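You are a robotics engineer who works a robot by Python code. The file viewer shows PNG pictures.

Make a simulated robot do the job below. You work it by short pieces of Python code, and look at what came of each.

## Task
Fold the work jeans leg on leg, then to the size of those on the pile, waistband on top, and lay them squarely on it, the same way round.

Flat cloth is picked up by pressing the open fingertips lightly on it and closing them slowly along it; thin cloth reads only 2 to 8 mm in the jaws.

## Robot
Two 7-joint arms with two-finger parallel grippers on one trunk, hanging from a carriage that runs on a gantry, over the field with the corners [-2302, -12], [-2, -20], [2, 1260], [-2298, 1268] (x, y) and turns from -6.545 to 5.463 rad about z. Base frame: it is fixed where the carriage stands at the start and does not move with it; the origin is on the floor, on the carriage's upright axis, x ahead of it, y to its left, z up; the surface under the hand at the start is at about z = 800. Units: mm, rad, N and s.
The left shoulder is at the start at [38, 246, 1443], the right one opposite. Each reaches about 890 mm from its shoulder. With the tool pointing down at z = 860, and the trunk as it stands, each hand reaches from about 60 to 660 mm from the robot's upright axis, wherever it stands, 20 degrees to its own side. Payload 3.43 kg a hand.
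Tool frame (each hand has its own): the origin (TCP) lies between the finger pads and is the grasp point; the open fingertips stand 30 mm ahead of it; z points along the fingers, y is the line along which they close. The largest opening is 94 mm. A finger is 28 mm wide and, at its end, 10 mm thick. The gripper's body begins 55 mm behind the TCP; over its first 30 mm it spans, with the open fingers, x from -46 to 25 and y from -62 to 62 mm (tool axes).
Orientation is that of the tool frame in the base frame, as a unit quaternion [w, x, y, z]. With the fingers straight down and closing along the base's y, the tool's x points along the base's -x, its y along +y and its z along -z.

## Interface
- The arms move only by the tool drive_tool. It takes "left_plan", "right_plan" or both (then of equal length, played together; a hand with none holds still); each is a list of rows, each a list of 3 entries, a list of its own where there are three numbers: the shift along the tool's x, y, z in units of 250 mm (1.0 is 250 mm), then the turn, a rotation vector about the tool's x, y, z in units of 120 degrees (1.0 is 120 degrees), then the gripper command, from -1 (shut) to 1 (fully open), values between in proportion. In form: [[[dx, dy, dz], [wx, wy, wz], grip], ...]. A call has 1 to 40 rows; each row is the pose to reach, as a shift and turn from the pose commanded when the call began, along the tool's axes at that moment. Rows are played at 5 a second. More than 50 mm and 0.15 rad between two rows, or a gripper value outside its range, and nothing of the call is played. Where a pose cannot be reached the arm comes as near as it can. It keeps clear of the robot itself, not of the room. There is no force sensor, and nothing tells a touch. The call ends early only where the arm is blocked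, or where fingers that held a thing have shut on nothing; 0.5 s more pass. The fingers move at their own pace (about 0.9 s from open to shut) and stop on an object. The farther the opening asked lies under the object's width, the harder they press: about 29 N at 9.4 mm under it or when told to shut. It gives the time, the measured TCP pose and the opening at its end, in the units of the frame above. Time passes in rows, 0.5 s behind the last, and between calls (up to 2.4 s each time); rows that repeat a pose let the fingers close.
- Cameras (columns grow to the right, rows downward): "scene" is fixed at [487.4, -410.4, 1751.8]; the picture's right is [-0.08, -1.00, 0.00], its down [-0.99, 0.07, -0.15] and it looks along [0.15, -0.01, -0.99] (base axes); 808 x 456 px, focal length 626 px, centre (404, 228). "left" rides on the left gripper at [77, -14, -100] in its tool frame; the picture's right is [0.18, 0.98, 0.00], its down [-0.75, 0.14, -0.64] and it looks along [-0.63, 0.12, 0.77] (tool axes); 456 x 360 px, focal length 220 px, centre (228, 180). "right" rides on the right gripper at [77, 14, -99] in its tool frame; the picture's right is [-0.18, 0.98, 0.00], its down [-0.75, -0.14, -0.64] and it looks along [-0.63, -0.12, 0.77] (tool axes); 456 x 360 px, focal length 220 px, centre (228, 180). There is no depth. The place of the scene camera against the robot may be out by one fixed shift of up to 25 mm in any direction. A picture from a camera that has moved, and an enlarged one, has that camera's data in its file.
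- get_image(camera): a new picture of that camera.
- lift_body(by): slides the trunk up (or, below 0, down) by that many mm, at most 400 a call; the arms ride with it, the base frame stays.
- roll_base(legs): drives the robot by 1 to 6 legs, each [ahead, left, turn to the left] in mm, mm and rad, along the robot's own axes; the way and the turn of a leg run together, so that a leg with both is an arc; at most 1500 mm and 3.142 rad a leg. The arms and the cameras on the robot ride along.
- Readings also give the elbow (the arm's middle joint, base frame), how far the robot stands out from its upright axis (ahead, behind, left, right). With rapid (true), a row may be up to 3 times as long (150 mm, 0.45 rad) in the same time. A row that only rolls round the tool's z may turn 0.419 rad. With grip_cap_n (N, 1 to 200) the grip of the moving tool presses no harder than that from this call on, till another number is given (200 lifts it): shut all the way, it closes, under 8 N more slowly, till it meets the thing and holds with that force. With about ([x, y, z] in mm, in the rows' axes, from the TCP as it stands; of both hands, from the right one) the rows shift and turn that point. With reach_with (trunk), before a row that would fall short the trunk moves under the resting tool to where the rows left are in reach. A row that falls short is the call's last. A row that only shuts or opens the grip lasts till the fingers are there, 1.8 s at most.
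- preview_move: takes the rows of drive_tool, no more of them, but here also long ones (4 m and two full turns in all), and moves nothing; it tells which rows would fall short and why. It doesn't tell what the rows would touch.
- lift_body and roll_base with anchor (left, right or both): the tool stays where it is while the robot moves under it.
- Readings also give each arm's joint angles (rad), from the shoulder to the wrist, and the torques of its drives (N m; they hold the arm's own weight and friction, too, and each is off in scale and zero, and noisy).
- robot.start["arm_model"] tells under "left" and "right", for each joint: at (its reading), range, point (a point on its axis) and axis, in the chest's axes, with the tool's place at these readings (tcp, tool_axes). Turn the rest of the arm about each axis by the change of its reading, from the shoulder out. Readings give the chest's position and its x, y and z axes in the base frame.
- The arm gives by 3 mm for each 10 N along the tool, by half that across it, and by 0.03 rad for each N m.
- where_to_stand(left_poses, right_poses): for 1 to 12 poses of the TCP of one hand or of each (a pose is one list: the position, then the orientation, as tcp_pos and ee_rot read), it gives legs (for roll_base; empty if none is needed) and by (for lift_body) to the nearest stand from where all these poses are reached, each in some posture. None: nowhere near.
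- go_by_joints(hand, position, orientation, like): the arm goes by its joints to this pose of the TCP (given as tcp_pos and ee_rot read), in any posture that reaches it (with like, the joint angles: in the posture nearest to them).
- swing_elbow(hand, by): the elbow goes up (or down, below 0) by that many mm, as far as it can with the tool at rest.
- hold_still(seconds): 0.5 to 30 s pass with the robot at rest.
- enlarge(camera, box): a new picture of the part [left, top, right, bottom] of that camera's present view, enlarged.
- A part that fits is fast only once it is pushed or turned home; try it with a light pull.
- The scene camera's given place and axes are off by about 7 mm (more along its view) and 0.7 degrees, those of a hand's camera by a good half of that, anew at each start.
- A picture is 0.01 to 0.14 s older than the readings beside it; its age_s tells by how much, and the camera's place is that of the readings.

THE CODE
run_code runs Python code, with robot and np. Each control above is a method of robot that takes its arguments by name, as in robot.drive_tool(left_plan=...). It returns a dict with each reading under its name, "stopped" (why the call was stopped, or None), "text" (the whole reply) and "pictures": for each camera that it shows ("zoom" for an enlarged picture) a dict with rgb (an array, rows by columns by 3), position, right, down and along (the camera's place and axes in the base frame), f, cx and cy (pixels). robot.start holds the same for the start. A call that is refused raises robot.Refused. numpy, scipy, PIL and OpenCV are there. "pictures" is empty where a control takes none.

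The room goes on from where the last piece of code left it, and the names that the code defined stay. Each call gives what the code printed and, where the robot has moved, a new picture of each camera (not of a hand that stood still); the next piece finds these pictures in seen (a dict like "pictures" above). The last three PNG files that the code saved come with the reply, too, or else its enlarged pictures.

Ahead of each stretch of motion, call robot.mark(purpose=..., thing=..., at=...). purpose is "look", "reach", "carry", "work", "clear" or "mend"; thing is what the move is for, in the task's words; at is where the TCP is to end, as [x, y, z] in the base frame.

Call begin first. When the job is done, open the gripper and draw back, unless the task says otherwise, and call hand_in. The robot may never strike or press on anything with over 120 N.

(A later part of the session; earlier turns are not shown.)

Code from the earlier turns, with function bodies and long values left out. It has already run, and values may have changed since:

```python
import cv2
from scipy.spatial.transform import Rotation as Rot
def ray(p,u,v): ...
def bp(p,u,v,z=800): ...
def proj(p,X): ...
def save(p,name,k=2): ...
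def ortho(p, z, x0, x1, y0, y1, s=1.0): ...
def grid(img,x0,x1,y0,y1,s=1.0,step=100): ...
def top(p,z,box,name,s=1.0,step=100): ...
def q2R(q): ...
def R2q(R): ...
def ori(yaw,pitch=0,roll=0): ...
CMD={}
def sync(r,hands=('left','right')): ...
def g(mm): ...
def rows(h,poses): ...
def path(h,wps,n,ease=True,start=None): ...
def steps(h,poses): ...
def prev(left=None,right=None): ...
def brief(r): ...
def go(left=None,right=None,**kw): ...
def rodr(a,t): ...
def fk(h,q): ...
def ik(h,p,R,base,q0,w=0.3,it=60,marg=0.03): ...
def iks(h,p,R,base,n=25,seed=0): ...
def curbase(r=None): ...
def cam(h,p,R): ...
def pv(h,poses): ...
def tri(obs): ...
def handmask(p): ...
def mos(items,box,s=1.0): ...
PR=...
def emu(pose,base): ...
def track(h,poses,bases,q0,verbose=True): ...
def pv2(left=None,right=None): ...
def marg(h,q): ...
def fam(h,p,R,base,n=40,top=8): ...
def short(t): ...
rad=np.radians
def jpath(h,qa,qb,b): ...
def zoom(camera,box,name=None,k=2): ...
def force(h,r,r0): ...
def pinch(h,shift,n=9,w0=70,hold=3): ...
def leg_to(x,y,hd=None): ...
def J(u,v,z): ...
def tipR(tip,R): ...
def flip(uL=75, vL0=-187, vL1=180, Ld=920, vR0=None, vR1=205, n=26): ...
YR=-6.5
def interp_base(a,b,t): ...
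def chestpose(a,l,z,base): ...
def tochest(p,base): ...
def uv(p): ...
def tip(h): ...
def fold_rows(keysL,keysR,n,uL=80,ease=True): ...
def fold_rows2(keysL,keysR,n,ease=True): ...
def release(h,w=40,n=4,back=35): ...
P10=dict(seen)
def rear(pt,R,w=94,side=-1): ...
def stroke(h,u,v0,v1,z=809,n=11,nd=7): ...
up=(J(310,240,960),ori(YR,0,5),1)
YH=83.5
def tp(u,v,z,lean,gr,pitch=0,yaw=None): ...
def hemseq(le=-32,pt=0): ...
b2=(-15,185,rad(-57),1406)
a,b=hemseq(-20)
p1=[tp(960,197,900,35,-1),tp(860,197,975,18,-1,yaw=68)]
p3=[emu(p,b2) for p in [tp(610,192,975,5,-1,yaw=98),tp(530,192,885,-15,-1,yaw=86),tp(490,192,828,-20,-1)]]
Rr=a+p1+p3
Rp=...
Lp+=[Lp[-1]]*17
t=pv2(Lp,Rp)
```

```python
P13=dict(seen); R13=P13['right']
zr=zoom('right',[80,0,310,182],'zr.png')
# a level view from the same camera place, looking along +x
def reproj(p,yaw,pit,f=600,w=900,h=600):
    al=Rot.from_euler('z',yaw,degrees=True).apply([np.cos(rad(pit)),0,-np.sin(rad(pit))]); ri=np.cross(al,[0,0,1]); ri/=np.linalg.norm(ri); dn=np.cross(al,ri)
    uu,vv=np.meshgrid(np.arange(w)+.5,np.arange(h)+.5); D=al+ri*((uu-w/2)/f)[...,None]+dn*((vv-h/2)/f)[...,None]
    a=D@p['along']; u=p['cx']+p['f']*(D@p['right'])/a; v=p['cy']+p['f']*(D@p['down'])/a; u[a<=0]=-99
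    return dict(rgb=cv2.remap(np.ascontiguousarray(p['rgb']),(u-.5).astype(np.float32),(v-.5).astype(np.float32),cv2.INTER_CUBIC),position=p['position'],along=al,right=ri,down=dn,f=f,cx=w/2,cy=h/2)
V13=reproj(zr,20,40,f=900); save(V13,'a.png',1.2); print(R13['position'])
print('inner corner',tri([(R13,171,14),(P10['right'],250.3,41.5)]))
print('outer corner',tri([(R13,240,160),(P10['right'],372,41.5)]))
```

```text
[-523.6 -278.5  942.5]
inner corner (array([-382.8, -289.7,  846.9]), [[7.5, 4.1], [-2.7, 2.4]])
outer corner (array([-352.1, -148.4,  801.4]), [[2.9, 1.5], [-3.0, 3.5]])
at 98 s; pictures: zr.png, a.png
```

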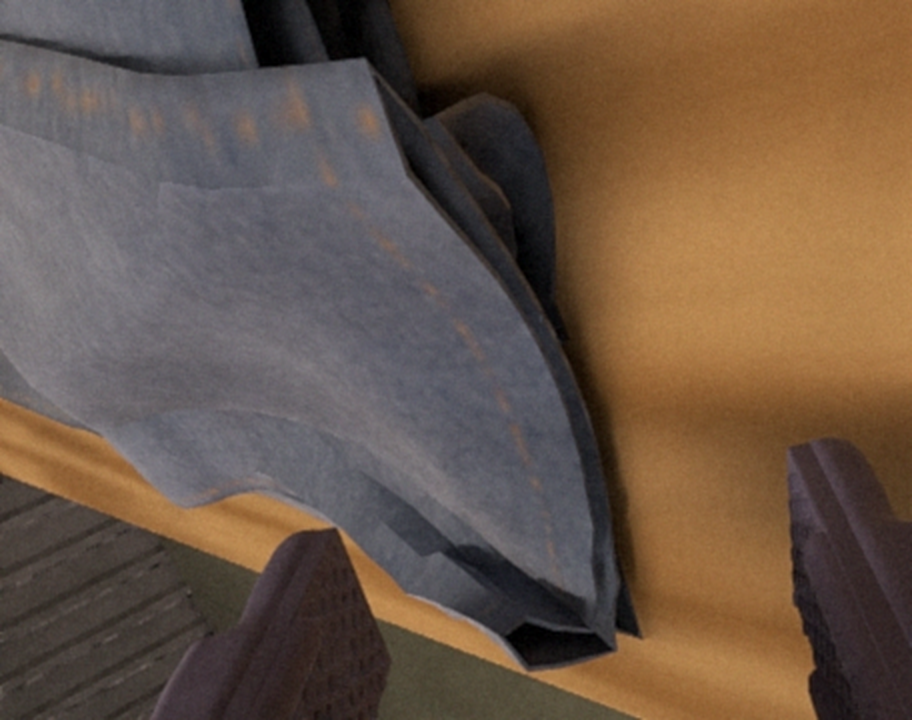

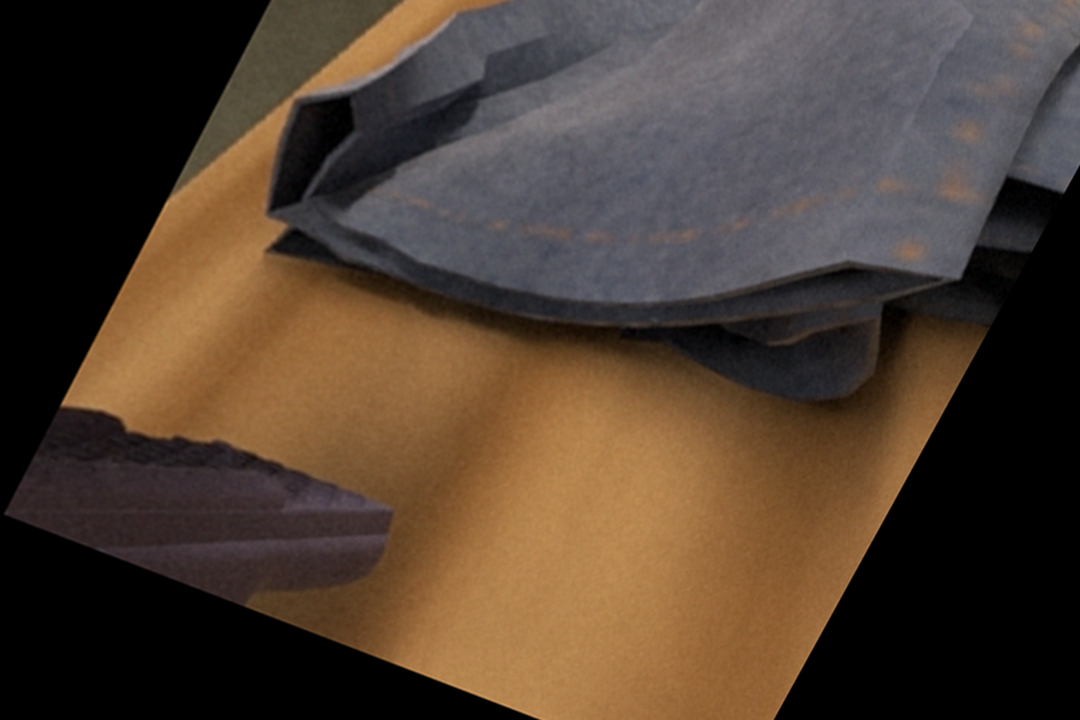

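```python
def low(u,v,z,lean,w,yaw=None,shut=False):
    R=ori(YH if yaw is None else yaw,0,-lean); return (J(u,v,z)-R.apply([0,w/2,30]),R,-1 if shut else g(w))
a=path('right',[low(1042,196,812,32,75),low(1032,195,802,28,75)],6)
b=[low(1022,195,802,28,75),low(1012,195,802,28,75)]
n=9
for i in range(1,n+1):
    w=75*(1-i/n); q=low(1012-43*i/n,195,802,28,max(75*(1-(i-1)/n),10)); b.append((q[0],q[1],g(w)))
q=low(969,195,802,28,10,shut=True); b+=[q]*3
t=pv2(right=a+b); print(t,steps('right',a+b))
if 'every row' in t:
    robot.mark(purpose="reach", thing="work jeans (both hems)", at=q[0].tolist())
    r=go(right=a+b); zr=zoom('right',[110,30,340,212],'zr.png')
```

```text
every row is in reach (np.float64(16.9), 0.062)
t 102.3 stopped None base [-1.0, 171.0, -1.572] chest [-3.8, 165.1, 1406.5]
left [346.0, -257.9, 964.7] cmd [ 348.1 -257.6  965. ] dang 0.006 w 91.6 elbow [342.0, 68.0, 1086.0] 
   q [0.079, 0.309, -0.117, 1.777, 0.829, -2.011, 0.757] 
   tq [9.21, 6.28, 3.41, 6.67, -0.11, 0.05, -0.15]
right [-333.8, -226.4, 835.1] cmd [-331.3 -225.5  830.8] dang 0.008 w 11.7 elbow [-522.0, -50.0, 1303.0] 
   q [1.119, 1.005, -2.091, 1.473, -0.38, 0.26, -0.991] 
   tq [11.51, 4.3, 3.87, 1.05, 0.33, -0.62, 0.0]
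EXTRA ["right joints allow a turn about the tool's z of: [4.363, -2.094]"]
at 102 s; pictures: scene, right, zr.png
```

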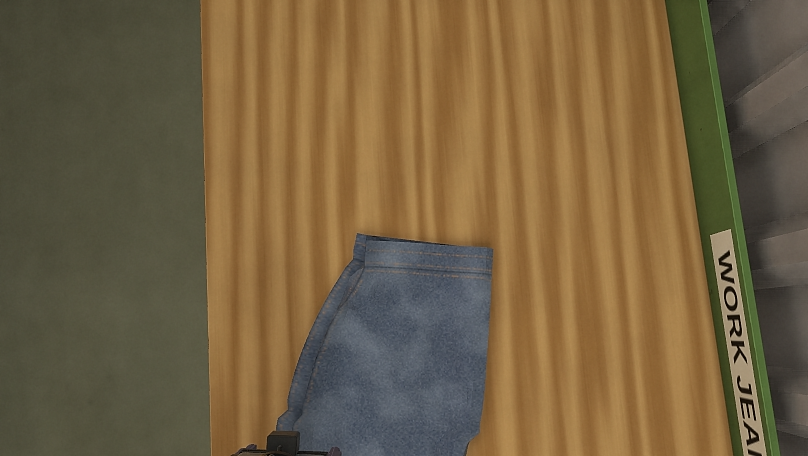

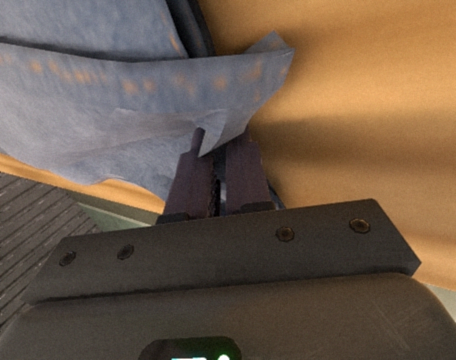

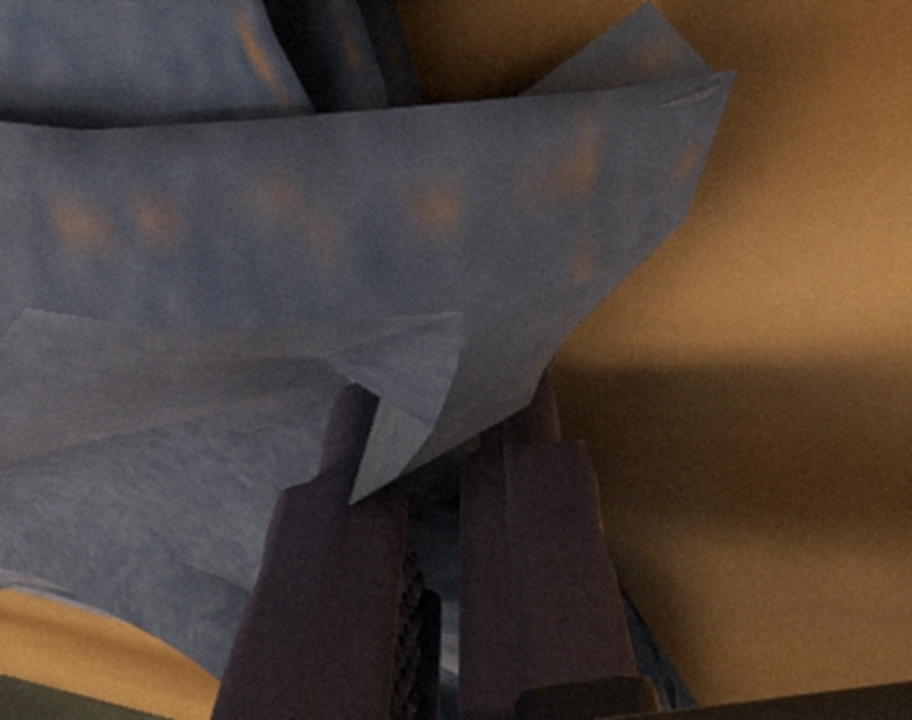

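```python
print(uv(tip('right')))
Rp=path('right',[tp(960,195,845,28,-1),tp(925,196,905,25,-1),tp(850,197,965,15,-1,yaw=69)],11)
t=pv2(right=Rp); print(t,steps('right',Rp))
if 'every row' in t:
    robot.mark(purpose="work", thing="work jeans (fold the lower third over)", at=tp(534,192,828,-20,-1)[0].tolist())
    r=go(right=Rp)
```

```text
[964.6 195.  804.3]
every row is in reach (np.float64(25.2), 0.073)
t 105.0 stopped None base [-0.9, 171.0, -1.572] chest [-3.2, 165.4, 1405.8]
left [347.1, -257.4, 965.1] cmd [ 348.1 -257.6  965. ] dang 0.004 w 91.6 elbow [343.0, 67.0, 1086.0] 
   q [0.079, 0.311, -0.117, 1.778, 0.829, -2.012, 0.759] 
   tq [9.05, 4.77, 3.84, 6.86, -0.06, 0.11, -0.11]
right [-210.9, -234.5, 994.7] cmd [-210.5 -235.3  994. ] dang 0.002 w 11.3 elbow [-507.0, -93.0, 1371.0] 
   q [1.468, 0.941, -1.976, 2.03, -0.888, -0.215, -0.227] 
   tq [16.98, 1.44, 8.68, 2.55, 0.8, 0.14, -0.06]
EXTRA ["right joints allow a turn about the tool's z of: [3.316, -2.793]"]
at 105 s; pictures: scene, right
```

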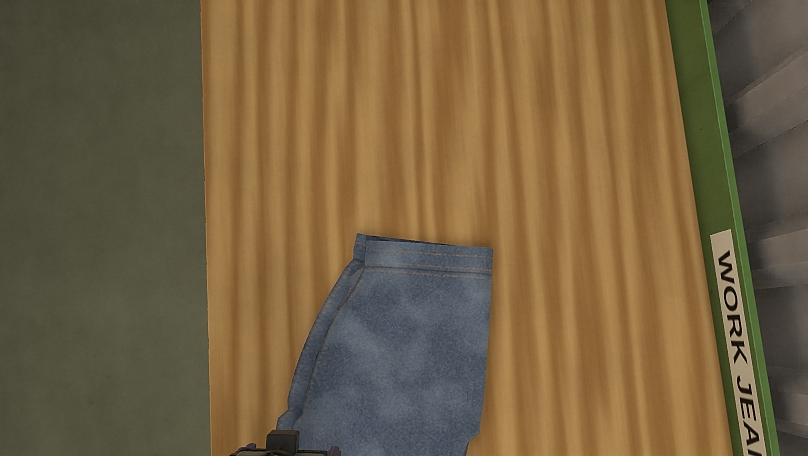

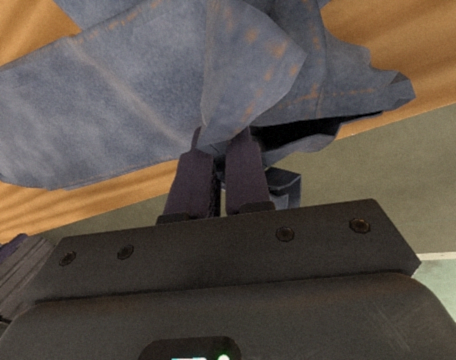

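```python
P14=dict(seen); R14=P14['right']
for X in [(-352,-148,801),(-375,-285,805),(-340,-225,810),(-350,-277,843),(-104,-235,843),(-211,-235,965),(-211,-150,950),(-211,-320,950)]: print(X,proj(R14,X).round())
zr=zoom('right',[150,0,430,222],'zr.png'); print(R14['position'])
top(R14,805,(-500,100,-450,-50),'a.png',1.8,50)
```

```text
(-352, -148, 801) [427.  83.]
(-375, -285, 805) [ 456. -113.]
(-340, -225, 810) [406.  13.]
(-350, -277, 843) [432. -78.]
(-104, -235, 843) [191. 121.]
(-211, -235, 965) [240. 146.]
(-211, -150, 950) [289. 211.]
(-211, -320, 950) [169.   5.]
[-274.9 -292.9 1086.6]
at 106 s; pictures: zr.png, a.png
```

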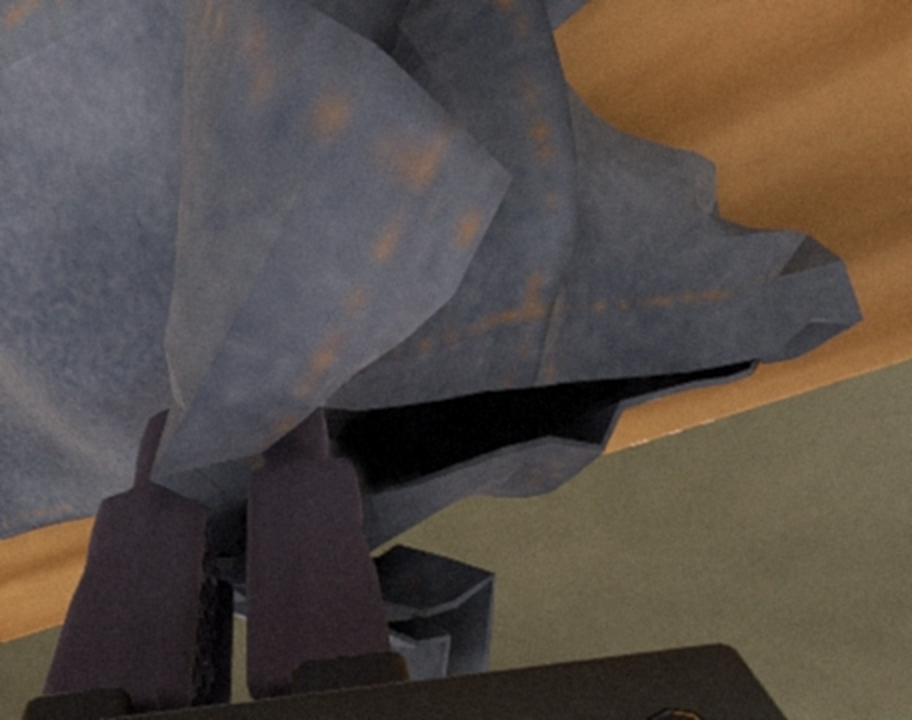

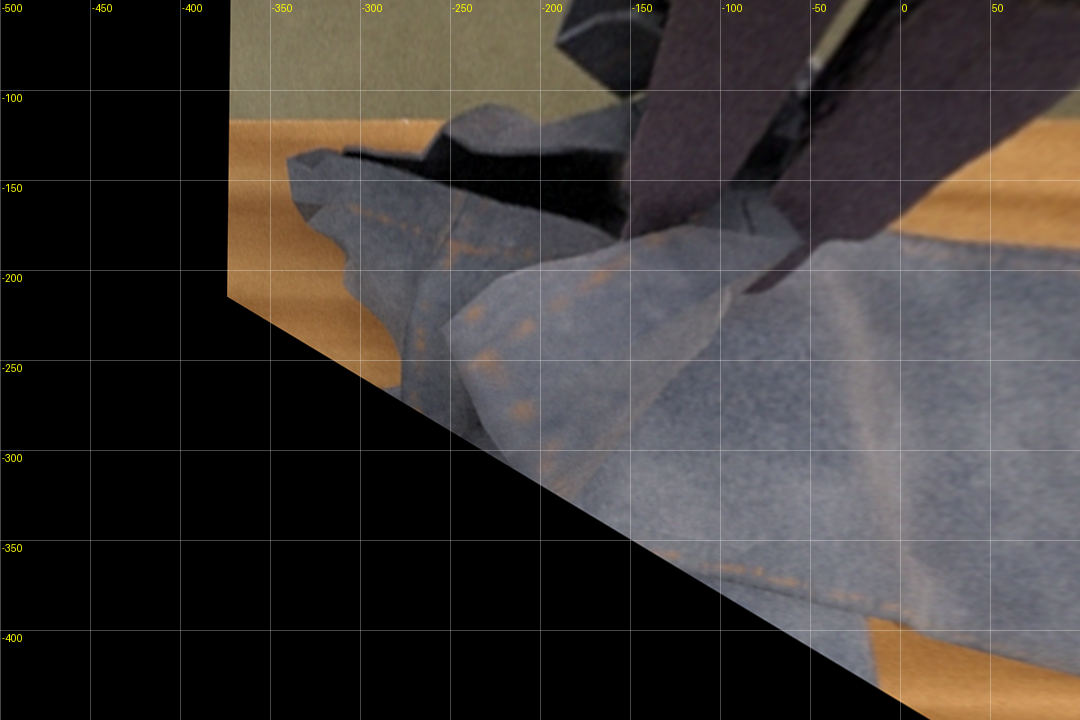

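```python
cb=curbase(); ch=np.array(r['chest position'][:2]); T=tip('right')[:2]
dh=rad(28); rel=Rot.from_euler('z',dh).apply(np.r_[T-ch,0])[:2]; newc=J(655,193,0)[:2]-rel; print(newc)
lg=leg_to(cb[0]+newc[0]-ch[0],cb[1]+newc[1]-ch[1],cb[2]+dh); print(lg)
r=robot.roll_base(legs=[lg]); sync(r); brief(r); print(uv(tip('right')))
```

```text
[-22.7261878 186.0378047]
[-24.979599665291932, -14.123338911098264, 0.4886921905584123]
t 108.1 stopped None base [-22.1, 185.3, -1.078] chest [-22.2, 185.7, 1405.8]
left [486.6, -20.7, 965.1] cmd [486.6 -20.7 965.1] dang 0.0 w 91.6 elbow [329.0, 263.0, 1086.0] 
   q [0.079, 0.311, -0.117, 1.78, 0.829, -2.012, 0.759] 
   tq [9.61, 6.35, 3.18, 6.93, -0.11, 0.1, -0.01]
right [-15.6, -265.6, 994.0] cmd [ -15.6 -265.6  994. ] dang 0.0 w 11.5 elbow [-343.0, -281.0, 1370.0] 
   q [1.466, 0.941, -1.976, 2.026, -0.885, -0.213, -0.23] 
   tq [16.69, 1.18, 8.6, 3.3, 0.71, -0.02, -0.03]
[652.9 192.6 965. ]
at 108 s; pictures: scene, right, left
```

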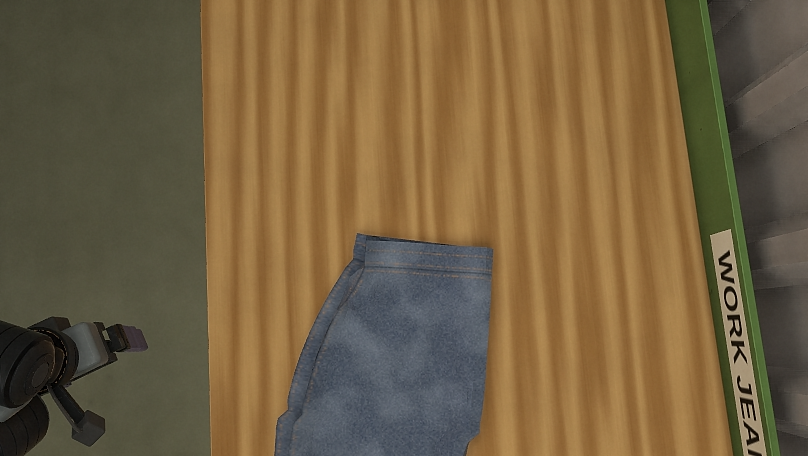

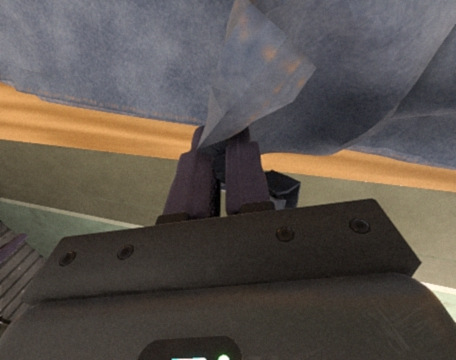

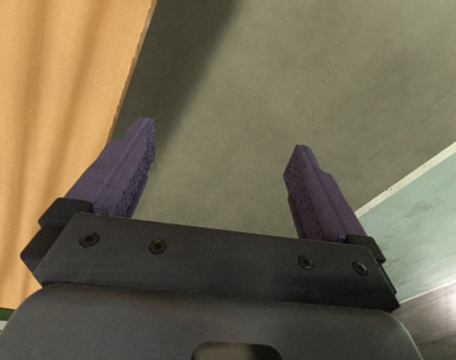

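```python
P15=dict(seen); R15=P15['right']
zr=zoom('right',[176,0,456,222],'zr.png'); print(R15['position'])
top(R15,812,(-400,300,-450,-50),'a.png',1.6,50)
```

```text
[ -44.  -347.3 1086.1]
at 109 s; pictures: zr.png, a.png
```

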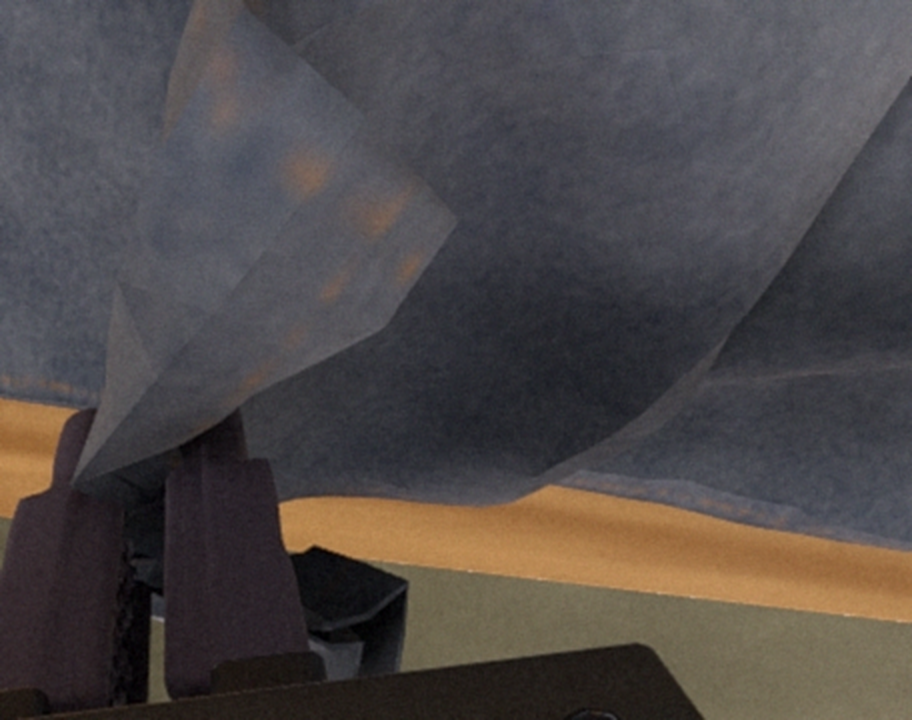

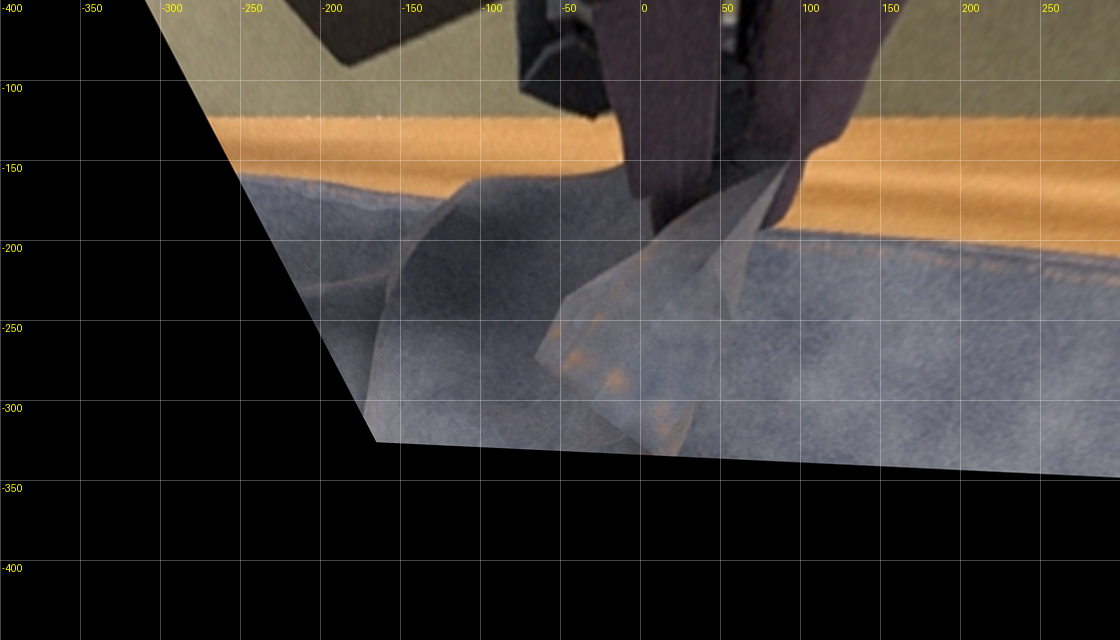

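```python
a=path('right',[tp(590,192,925,2,-1,yaw=90),tp(545,190,868,-10,-1,yaw=85),tp(527,190,822,-14,-1)],9)
b=[]
for u,le,w in [(531,-12,22),(528,-7,38),(520,-2,52),(506,3,64),(490,8,70),(474,10,70),(460,10,70)]:
    b.append(low(u,190,818,le,w))
c=path('right',[low(455,190,850,10,70),low(500,190,930,10,70)],5,start=b[-1])
t=pv2(right=a+b+c); print(t,steps('right',a+b+c))
if 'every row' in t:
    robot.mark(purpose="work", thing="work jeans (fold the lower third over)", at=a[-1][0].tolist())
    r=go(right=a)
    robot.mark(purpose="clear", thing="work jeans (upper hem)", at=c[-1][0].tolist())
    r=go(right=b+c)
```

```text
every row is in reach (np.float64(30.0), 0.089)
t 111.5 stopped None base [-22.2, 185.4, -1.077] chest [-22.2, 185.6, 1405.8]
left [486.8, -20.6, 965.2] cmd [486.6 -20.7 965.1] dang 0.0 w 91.6 elbow [329.0, 264.0, 1086.0] 
   q [0.079, 0.311, -0.117, 1.778, 0.829, -2.012, 0.759] 
   tq [9.45, 5.26, 3.49, 6.55, -0.09, 0.11, -0.08]
right [124.6, -282.1, 851.0] cmd [ 124.1 -282.4  851.1] dang 0.008 w 11.5 elbow [-38.0, -218.0, 1270.0] 
   q [1.201, -0.042, -2.072, 0.799, -1.211, 0.042, -0.031] 
   tq [22.92, -2.03, 5.06, 0.4, -0.4, 0.02, 0.03]
EXTRA ["right joints allow a turn about the tool's z of: [6.109, -3.316]"]
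t 114.7 stopped None base [-22.2, 185.4, -1.077] chest [-22.1, 185.7, 1405.9]
left [486.9, -20.4, 965.2] cmd [486.6 -20.7 965.1] dang 0.0 w 91.6 elbow [329.0, 264.0, 1086.0] 
   q [0.079, 0.311, -0.117, 1.778, 0.829, -2.012, 0.759] 
   tq [8.92, 5.98, 3.66, 7.32, -0.16, 0.05, 0.02]
right [172.9, -288.0, 965.7] cmd [ 172.8 -287.9  965.6] dang 0.004 w 69.7 elbow [-136.0, -288.0, 1339.0] 
   q [1.396, 0.316, -1.887, 1.442, -1.009, -0.143, 0.136] 
   tq [22.41, -0.26, 9.28, 1.46, 0.36, 0.1, 0.06]
EXTRA ["right joints allow a turn about the tool's z of: [3.142, -3.491]"]
at 115 s; pictures: scene, right
```

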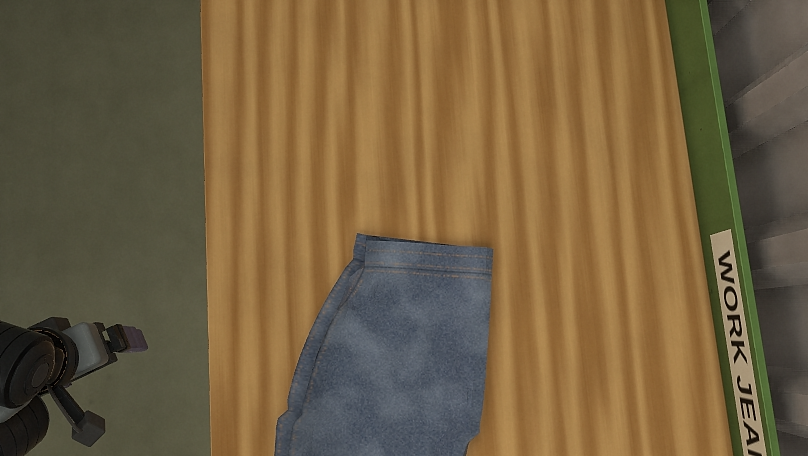

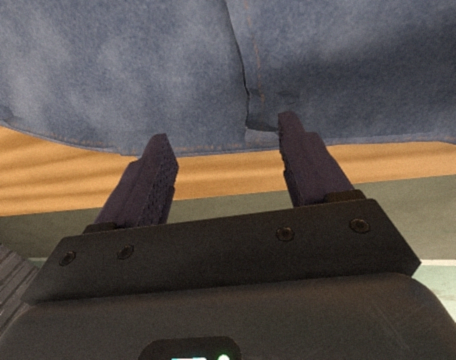

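```python
P16=dict(seen)
robot.mark(purpose="mend", thing="work jeans (lower hem left behind)", at=tp(1040,200,920,20,1)[0].tolist())
cb=curbase(); r=robot.roll_base(legs=[leg_to(-15,172,rad(-90))]); sync(r); brief(r)
PA=robot.get_image(camera='right')['pictures']['right']
Rp=path('right',[tp(985,190,945,12,g(70))],10)
t=pv2(right=Rp); print(t,steps('right',Rp))
if 'every row' in t: r=go(right=Rp)
PB=robot.get_image(camera='right')['pictures']['right']
mos([(P16['right'],814,PR),(PA,814,PR),(PB,808,PR)],(-500,400,-450,-80),1.6).save('m.png')
save(PA,'a.png',2)
```

```text
t 116.7 stopped None base [-13.1, 170.1, -1.574] chest [-15.4, 171.9, 1405.9]
left [335.9, -250.1, 965.0] cmd [ 335.9 -250.1  965. ] dang 0.0 w 91.6 elbow [331.0, 75.0, 1086.0] 
   q [0.079, 0.311, -0.117, 1.778, 0.829, -2.012, 0.759] 
   tq [8.62, 5.02, 3.47, 7.3, 0.04, 0.06, -0.04]
right [-66.6, -337.4, 965.6] cmd [ -66.6 -337.4  965.6] dang 0.0 w 69.7 elbow [-339.0, -192.0, 1339.0] 
   q [1.396, 0.314, -1.885, 1.44, -1.011, -0.141, 0.136] 
   tq [23.05, -0.37, 8.86, 1.72, 0.4, -0.04, 0.05]
every row is in reach (np.float64(37.7), 0.062)
t 119.2 stopped None base [-13.0, 170.0, -1.574] chest [-15.1, 171.6, 1407.3]
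left [336.2, -250.6, 965.2] cmd [ 335.9 -250.1  965. ] dang 0.002 w 91.6 elbow [330.0, 75.0, 1087.0] 
   q [0.079, 0.309, -0.115, 1.775, 0.829, -2.009, 0.756] 
   tq [9.3, 6.33, 3.1, 6.9, -0.09, 0.03, -0.01]
right [-343.8, -228.8, 974.6] cmd [-344.4 -229.   974.3] dang 0.004 w 69.7 elbow [-557.0, -35.0, 1384.0] 
   q [1.524, 1.129, -2.091, 1.883, -0.881, -0.042, -0.768] 
   tq [15.69, 0.43, 8.49, 1.9, 0.31, 0.07, 0.05]
EXTRA ["right joints allow a turn about the tool's z of: [3.84, -2.269]"]
at 119 s; pictures: scene, right, left, m.png, a.png
```

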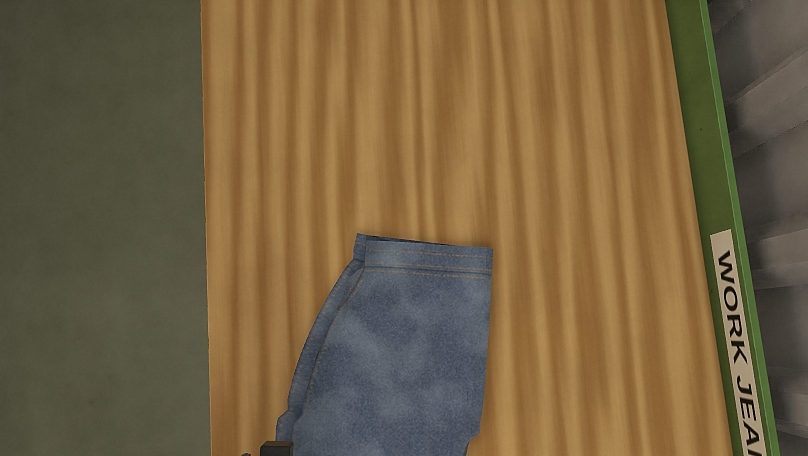

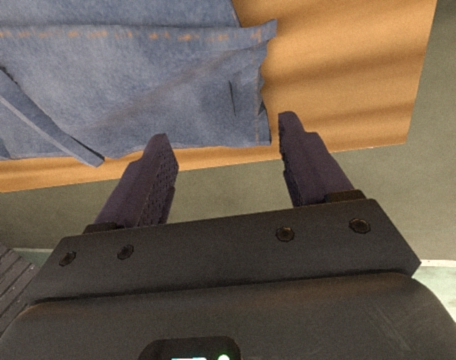

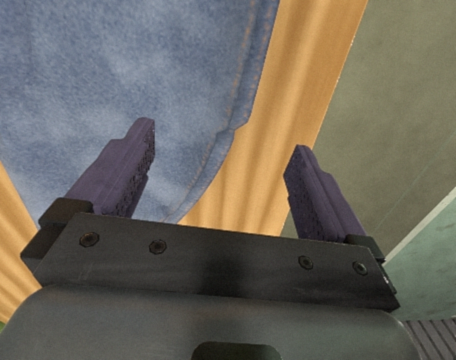

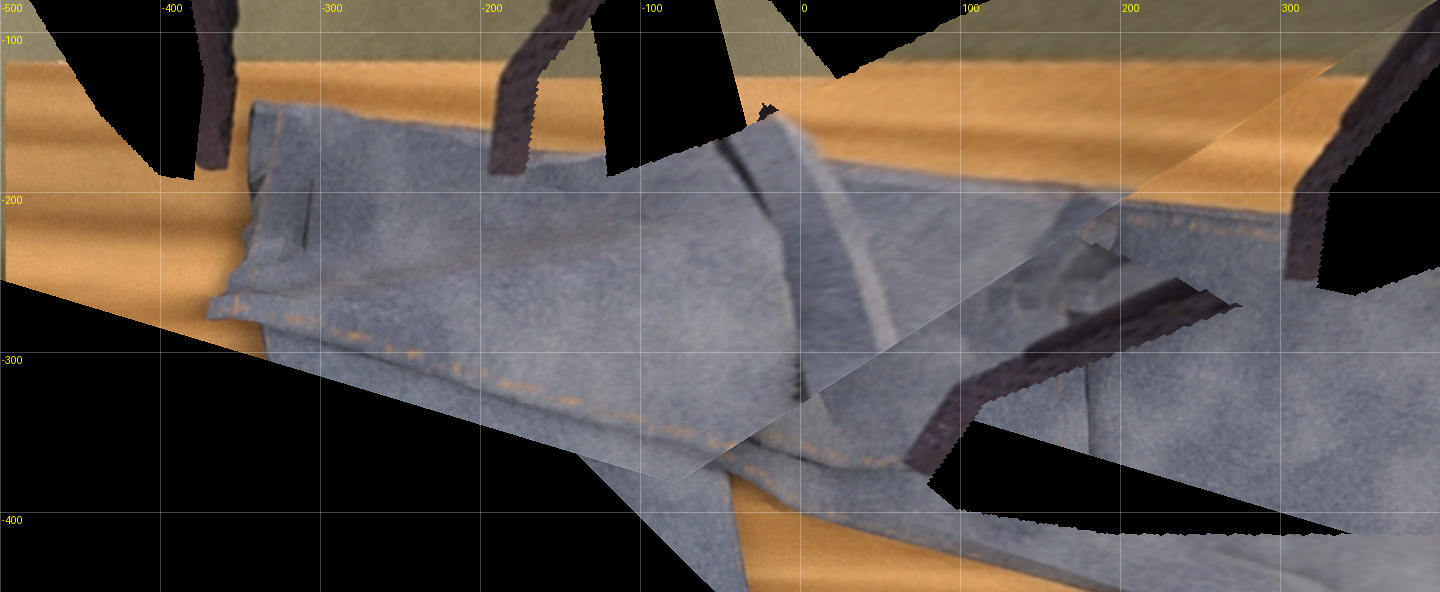

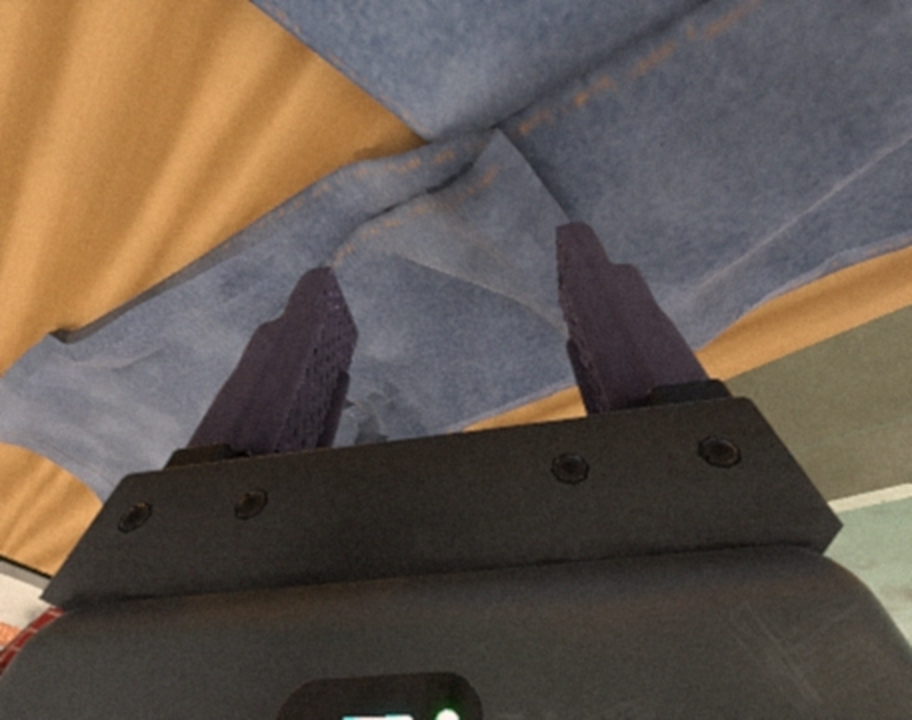

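```python
zr=zoom('right',[170,0,330,160],'zr.png',2.2)
zr2=zoom('right',[0,0,220,180],'zr2.png')
print('fold inner corner',tri([(PA,249,64),(PB,1,67)]))
for z in (830,850,870): print(z,bp(PB,103,162,z).round(),bp(PB,1,67,z).round(),bp(PA,249,64,z).round())
print(bp(PB,270,143,803).round(),bp(PB,276,21,845).round(),bp(PB,262,70,812).round(),bp(PB,265,105,806).round())
```

```text
fold inner corner (array([ -84.4, -342.4,  860.6]), [[10.4, 20.1], [-10.9, -19.3]])
830 [ -73. -170.  830.] [ -31. -328.  830.] [ -81. -357.  830.]
850 [ -99. -181.  850.] [ -61. -326.  850.] [ -86. -359.  850.]
870 [-126. -192.  870.] [ -91. -324.  870.] [ -90. -362.  870.]
[-340. -143.  803.] [-373. -281.  845.] [-350. -240.  812.] [-344. -199.  806.]
at 119 s; pictures: zr.png, zr2.png
```

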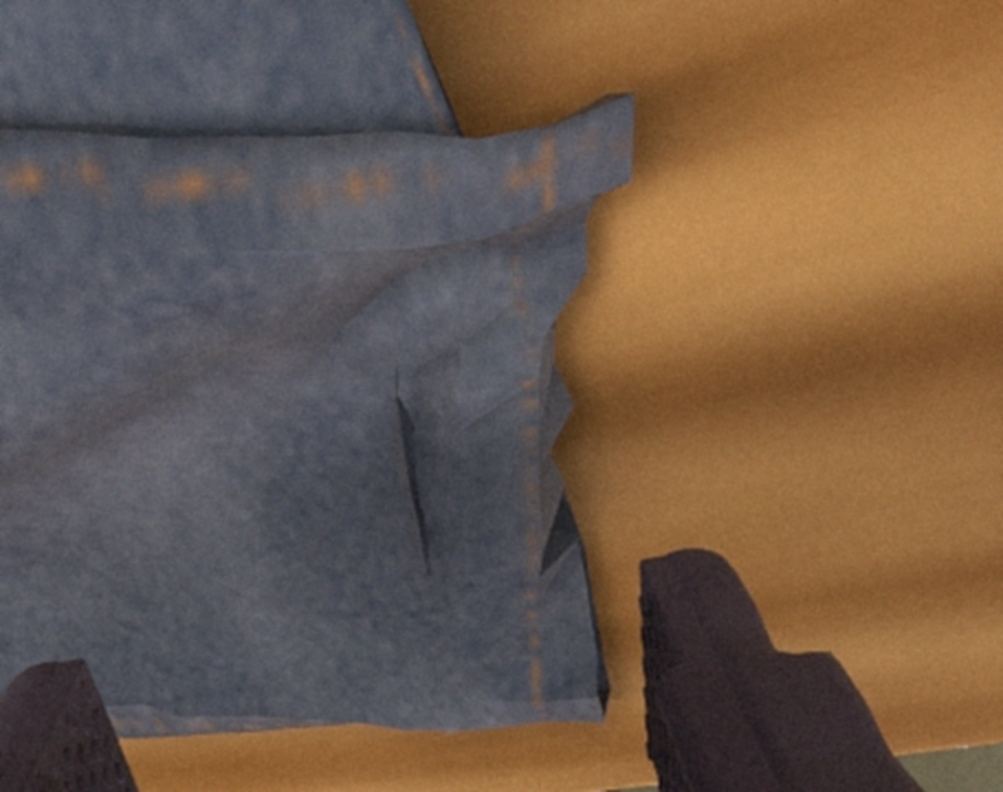

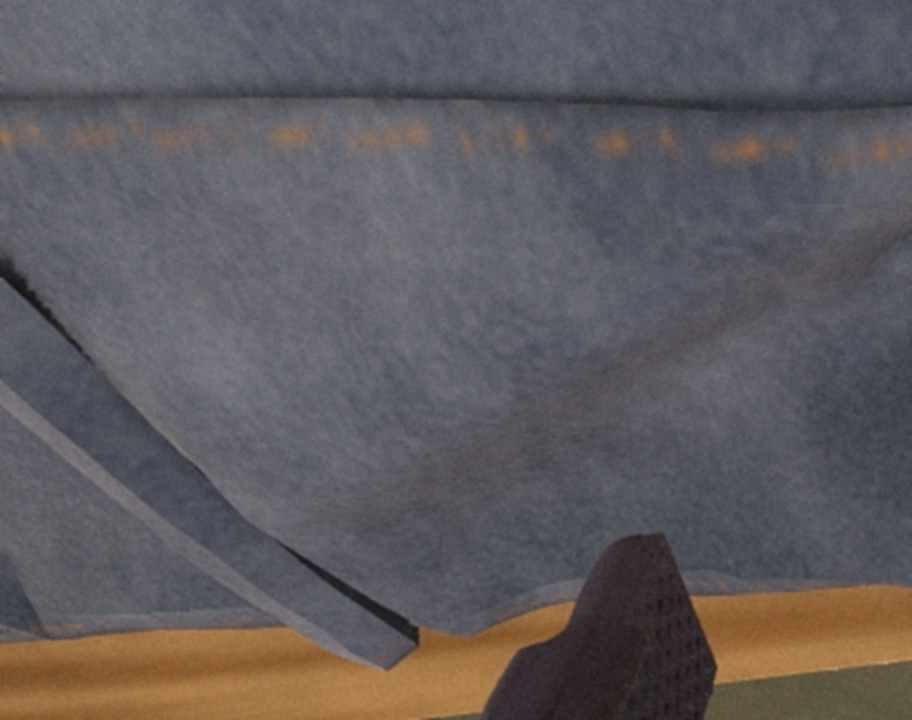

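```python
print(uv([-357,-220,800]))
def mid(u,v,z,lean,w,yaw=None,shut=False):
    R=ori(YH if yaw is None else yaw,0,-lean); return (J(u,v,z)-R.apply([0,0,30]),R,-1 if shut else g(w))
a=path('right',[mid(976,198,850,4,60),mid(975,198,815,2,60),mid(975,198,799.5,2,60)],9)
b=[mid(975-20*i/8,198,799.5,2,60*(1-i/8)) for i in range(1,9)]; b=[a[-1]]+b+[b[-1]]*3
t=pv2(right=a+b); print(t,steps('right',a+b))
if 'every row' in t:
    robot.mark(purpose="mend", thing="work jeans (lower hem)", at=b[-1][0].tolist())
    r=go(right=a+b); zr=zoom('right',[110,30,340,212],'zr.png')
```

```text
[1004.8  197.5  800. ]
every row is in reach (np.float64(20.6), 0.03)
t 123.5 stopped None base [-13.0, 170.0, -1.574] chest [-15.6, 171.5, 1406.3]
left [335.4, -250.9, 965.1] cmd [ 335.9 -250.1  965. ] dang 0.002 w 91.6 elbow [331.0, 75.0, 1086.0] 
   q [0.079, 0.311, -0.117, 1.778, 0.829, -2.011, 0.759] 
   tq [9.09, 5.03, 4.63, 7.0, -0.08, 0.06, -0.12]
right [-309.1, -226.2, 832.0] cmd [-308.5 -225.   829.5] dang 0.006 w 10.1 elbow [-479.0, -109.0, 1305.1] 
   q [1.237, 0.77, -2.147, 1.574, -0.728, -0.223, -0.693] 
   tq [14.88, 2.2, 5.68, 2.82, 0.29, 0.31, 0.03]
EXTRA ["right joints allow a turn about the tool's z of: [4.014, -2.443]"]
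at 124 s; pictures: scene, right, zr.png
```

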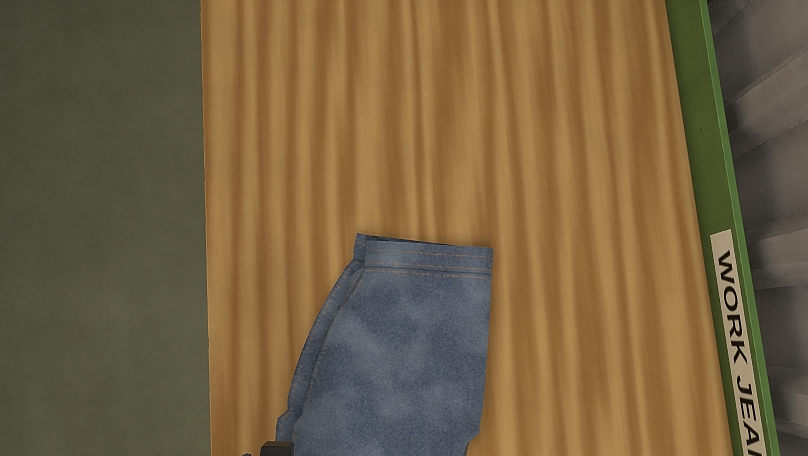

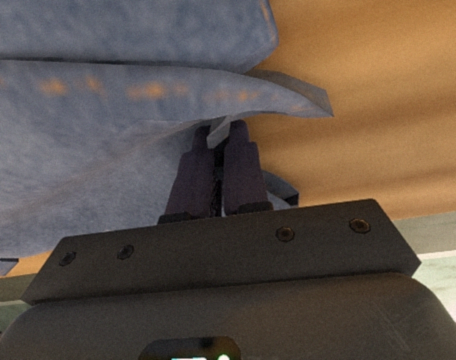

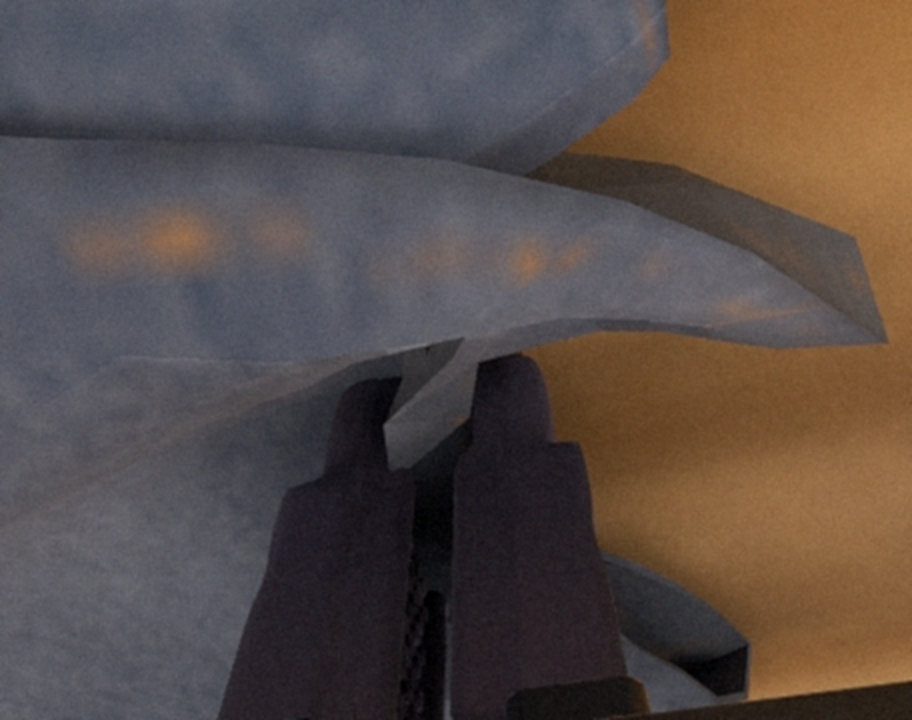

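```python
robot.mark(purpose="work", thing="work jeans (fold the lower third over)", at=tp(555,203,835,-14,-1)[0].tolist())
Rp=path('right',[tp(950,198,845,4,-1),tp(920,199,900,8,-1),tp(855,200,955,8,-1,yaw=69)],10)
t=pv2(right=Rp); print(t,steps('right',Rp))
if 'every row' in t:
    r=go(right=Rp)
    if r['right_grip_width']>3:
        cb=curbase(); ch=np.array(r['chest position'][:2]); T=tip('right')[:2]
        dh=rad(27); rel=Rot.from_euler('z',dh).apply(np.r_[T-ch,0])[:2]; newc=J(665,201,0)[:2]-rel; print(newc)
        r=robot.roll_base(legs=[leg_to(cb[0]+newc[0]-ch[0],cb[1]+newc[1]-ch[1],cb[2]+dh)]); sync(r); brief(r); print(uv(tip('right')))
```

```text
every row is in reach (np.float64(25.1), 0.068)
t 126.0 stopped None base [-13.0, 170.1, -1.574] chest [-15.2, 171.8, 1405.2]
left [336.0, -250.4, 965.2] cmd [ 335.9 -250.1  965. ] dang 0.003 w 91.6 elbow [332.0, 74.0, 1085.0] 
   q [0.079, 0.312, -0.117, 1.78, 0.829, -2.014, 0.761] 
   tq [9.43, 5.14, 3.18, 6.88, -0.1, 0.04, -0.12]
right [-211.7, -233.0, 985.1] cmd [-211.8 -233.   984.7] dang 0.005 w 9.7 elbow [-485.0, -122.0, 1370.0] 
   q [1.482, 0.798, -1.988, 1.963, -1.005, -0.218, -0.11] 
   tq [17.82, 0.97, 8.57, 2.45, 0.48, 0.11, -0.04]
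EXTRA ["right joints allow a turn about the tool's z of: [3.142, -2.967]"]
[-31.76211036 194.46855701]
t 128.1 stopped None base [-37.6, 192.5, -1.097] chest [-31.8, 194.1, 1405.2]
left [473.6, -20.7, 965.2] cmd [473.6 -20.7 965.2] dang 0.0 w 91.6 elbow [321.0, 266.0, 1085.0] 
   q [0.079, 0.312, -0.117, 1.78, 0.829, -2.014, 0.761] 
   tq [9.6, 6.09, 3.2, 6.48, -0.1, 0.07, -0.02]
right [-21.6, -255.8, 984.7] cmd [ -21.6 -255.8  984.7] dang 0.0 w 9.7 elbow [-315.0, -282.0, 1370.0] 
   q [1.482, 0.799, -1.988, 1.962, -1.004, -0.218, -0.112] 
   tq [17.97, 0.4, 8.35, 2.77, 0.32, -0.01, 0.02]
[663.5 200.9 955. ]
at 128 s; pictures: scene, right, left
```

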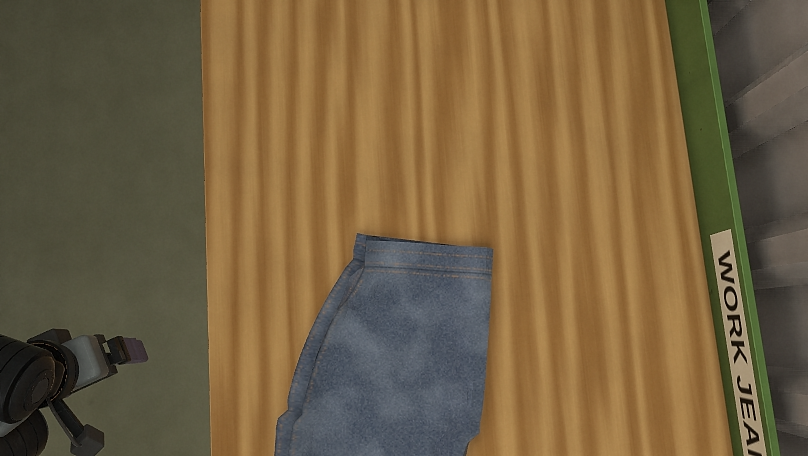

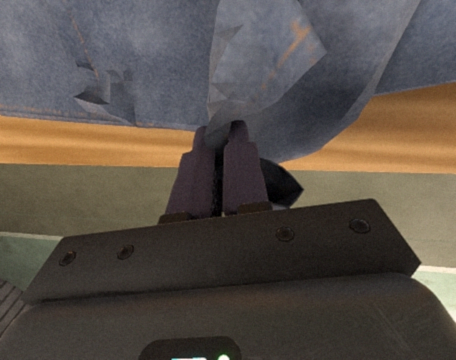

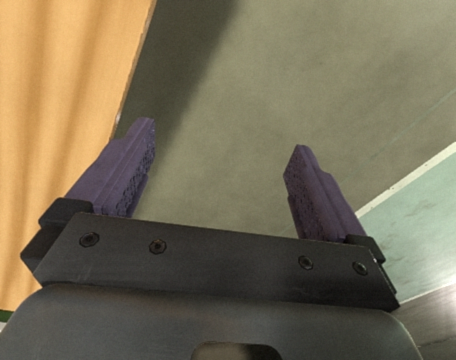

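```python
a=path('right',[tp(610,201,920,0,-1,yaw=90),tp(570,201,872,-10,-1,yaw=85),tp(552,201,832,-14,-1)],9)
b=[]
for u,le,w in [(556,-12,22),(552,-7,38),(543,-2,52),(528,3,64),(511,8,70),(494,10,70),(480,10,70)]:
    b.append(low(u,201,825,le,w))
c=path('right',[low(476,201,860,10,70),low(560,190,960,10,70)],7,start=b[-1])
t=pv2(right=a+b+c); print(t,steps('right',a+b+c))
if 'every row' in t:
    robot.mark(purpose="work", thing="work jeans (fold the lower third over)", at=a[-1][0].tolist())
    r=go(right=a)
    robot.mark(purpose="clear", thing="work jeans (lower hem)", at=c[-1][0].tolist())
    r=go(right=b+c)
```

```text
every row is in reach (np.float64(30.6), 0.087)
t 130.7 stopped None base [-37.6, 192.6, -1.097] chest [-32.1, 194.0, 1405.2]
left [473.3, -20.8, 965.1] cmd [473.6 -20.7 965.2] dang 0.002 w 91.6 elbow [321.0, 266.0, 1085.0] 
   q [0.079, 0.312, -0.117, 1.78, 0.829, -2.014, 0.761] 
   tq [9.51, 5.75, 3.54, 6.57, -0.01, 0.1, -0.11]
right [100.0, -268.3, 861.2] cmd [ 100.5 -268.6  861.1] dang 0.007 w 9.7 elbow [-68.0, -223.0, 1279.0] 
   q [1.232, 0.012, -2.056, 0.935, -1.223, 0.0, 0.024] 
   tq [22.3, -1.08, 5.51, 0.45, -0.39, 0.05, -0.02]
EXTRA ["right joints allow a turn about the tool's z of: [3.142, -3.316]"]
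t 134.1 stopped None base [-37.6, 192.6, -1.097] chest [-31.8, 194.1, 1405.3]
left [473.7, -20.5, 965.2] cmd [473.6 -20.7 965.2] dang 0.003 w 91.6 elbow [321.0, 266.0, 1085.0] 
   q [0.079, 0.312, -0.117, 1.78, 0.829, -2.014, 0.759] 
   tq [9.39, 5.52, 3.19, 6.95, -0.11, 0.06, 0.04]
right [113.6, -281.3, 995.9] cmd [ 113.2 -281.1  995.6] dang 0.002 w 70.2 elbow [-199.0, -289.0, 1359.0] 
   q [1.452, 0.457, -1.871, 1.634, -1.051, -0.159, 0.164] 
   tq [21.9, 0.85, 9.38, 2.44, 0.36, 0.06, 0.04]
EXTRA ["right joints allow a turn about the tool's z of: [2.967, -3.491]"]
at 134 s; pictures: scene, right
```

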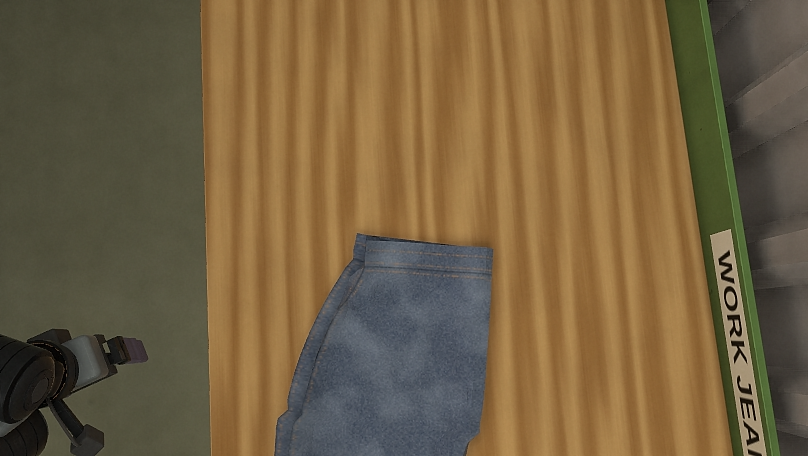

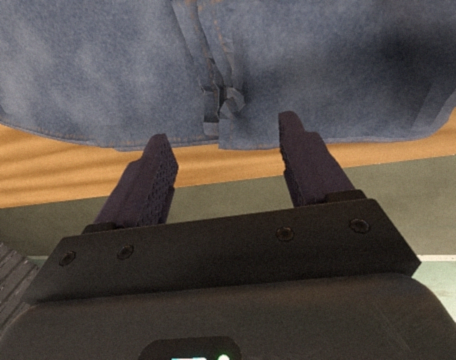

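```python
P17=dict(seen)
def tl(p,lean,gr,pitch=0,yaw=-96.5):
    R=ori(yaw,pitch,lean); return (tipR(p,R),R,gr)
for by,hd,cz in [(100,-90,1330),(70,-92,1330),(50,-92,1360)]:
    bb=(0,by,rad(hd),cz)
    Ls=[(np.array([420,-380,960.]),ori(-40,5,0),1),tl((600,-425,850),0,g(50)),tl((600,-425,800),0,g(50)),tl((650,-434,820),15,-1),tl((700,-443,822),25,-1),tl((670,-438,920),25,-1),tl((560,-425,1040),20,-1),tl((380,-405,1090),8,-1,15),tl((200,-385,1040),-5,-1,10),tl((90,-372,930),-12,-1,0),tl((50,-368,840),-15,-1,-8)]
    print(by,hd,cz,pv2([emu(p,bb) for p in Ls],[(CMD['right'][0]+Rot.from_euler('z',curbase()[2]).apply([0,-300,0]),CMD['right'][1],1)]*len(Ls)))
```

```text
100 -90 1330 left hand would fall short: row 2, 3, 7, 8, 9, 10, 11 (row 2: the arm would meet the robot's body; short by 135.0 mm and 0.646 rad; another posture of the arm reaches the last pose; with reach_with the robot looks for a place from which the rows are in reach)
70 -92 1330 left hand would fall short: row 2, 3, 4, 5, 6, 7, 8, 9, 10, 11 (row 2: the arm would meet the robot's body; short by 171.0 mm and 0.838 rad; another posture of the arm reaches the last pose; with reach_with the robot looks for a place from which the rows are in reach)
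50 -92 1360 left hand would fall short: row 2, 3, 7, 8, 9, 10, 11 (row 2: the arm would meet the robot's body; short by 144.0 mm and 0.698 rad; another posture of the arm reaches the last pose; with reach_with the robot looks for a place from which the rows are in reach)
at 134 s; pictures: scene
```

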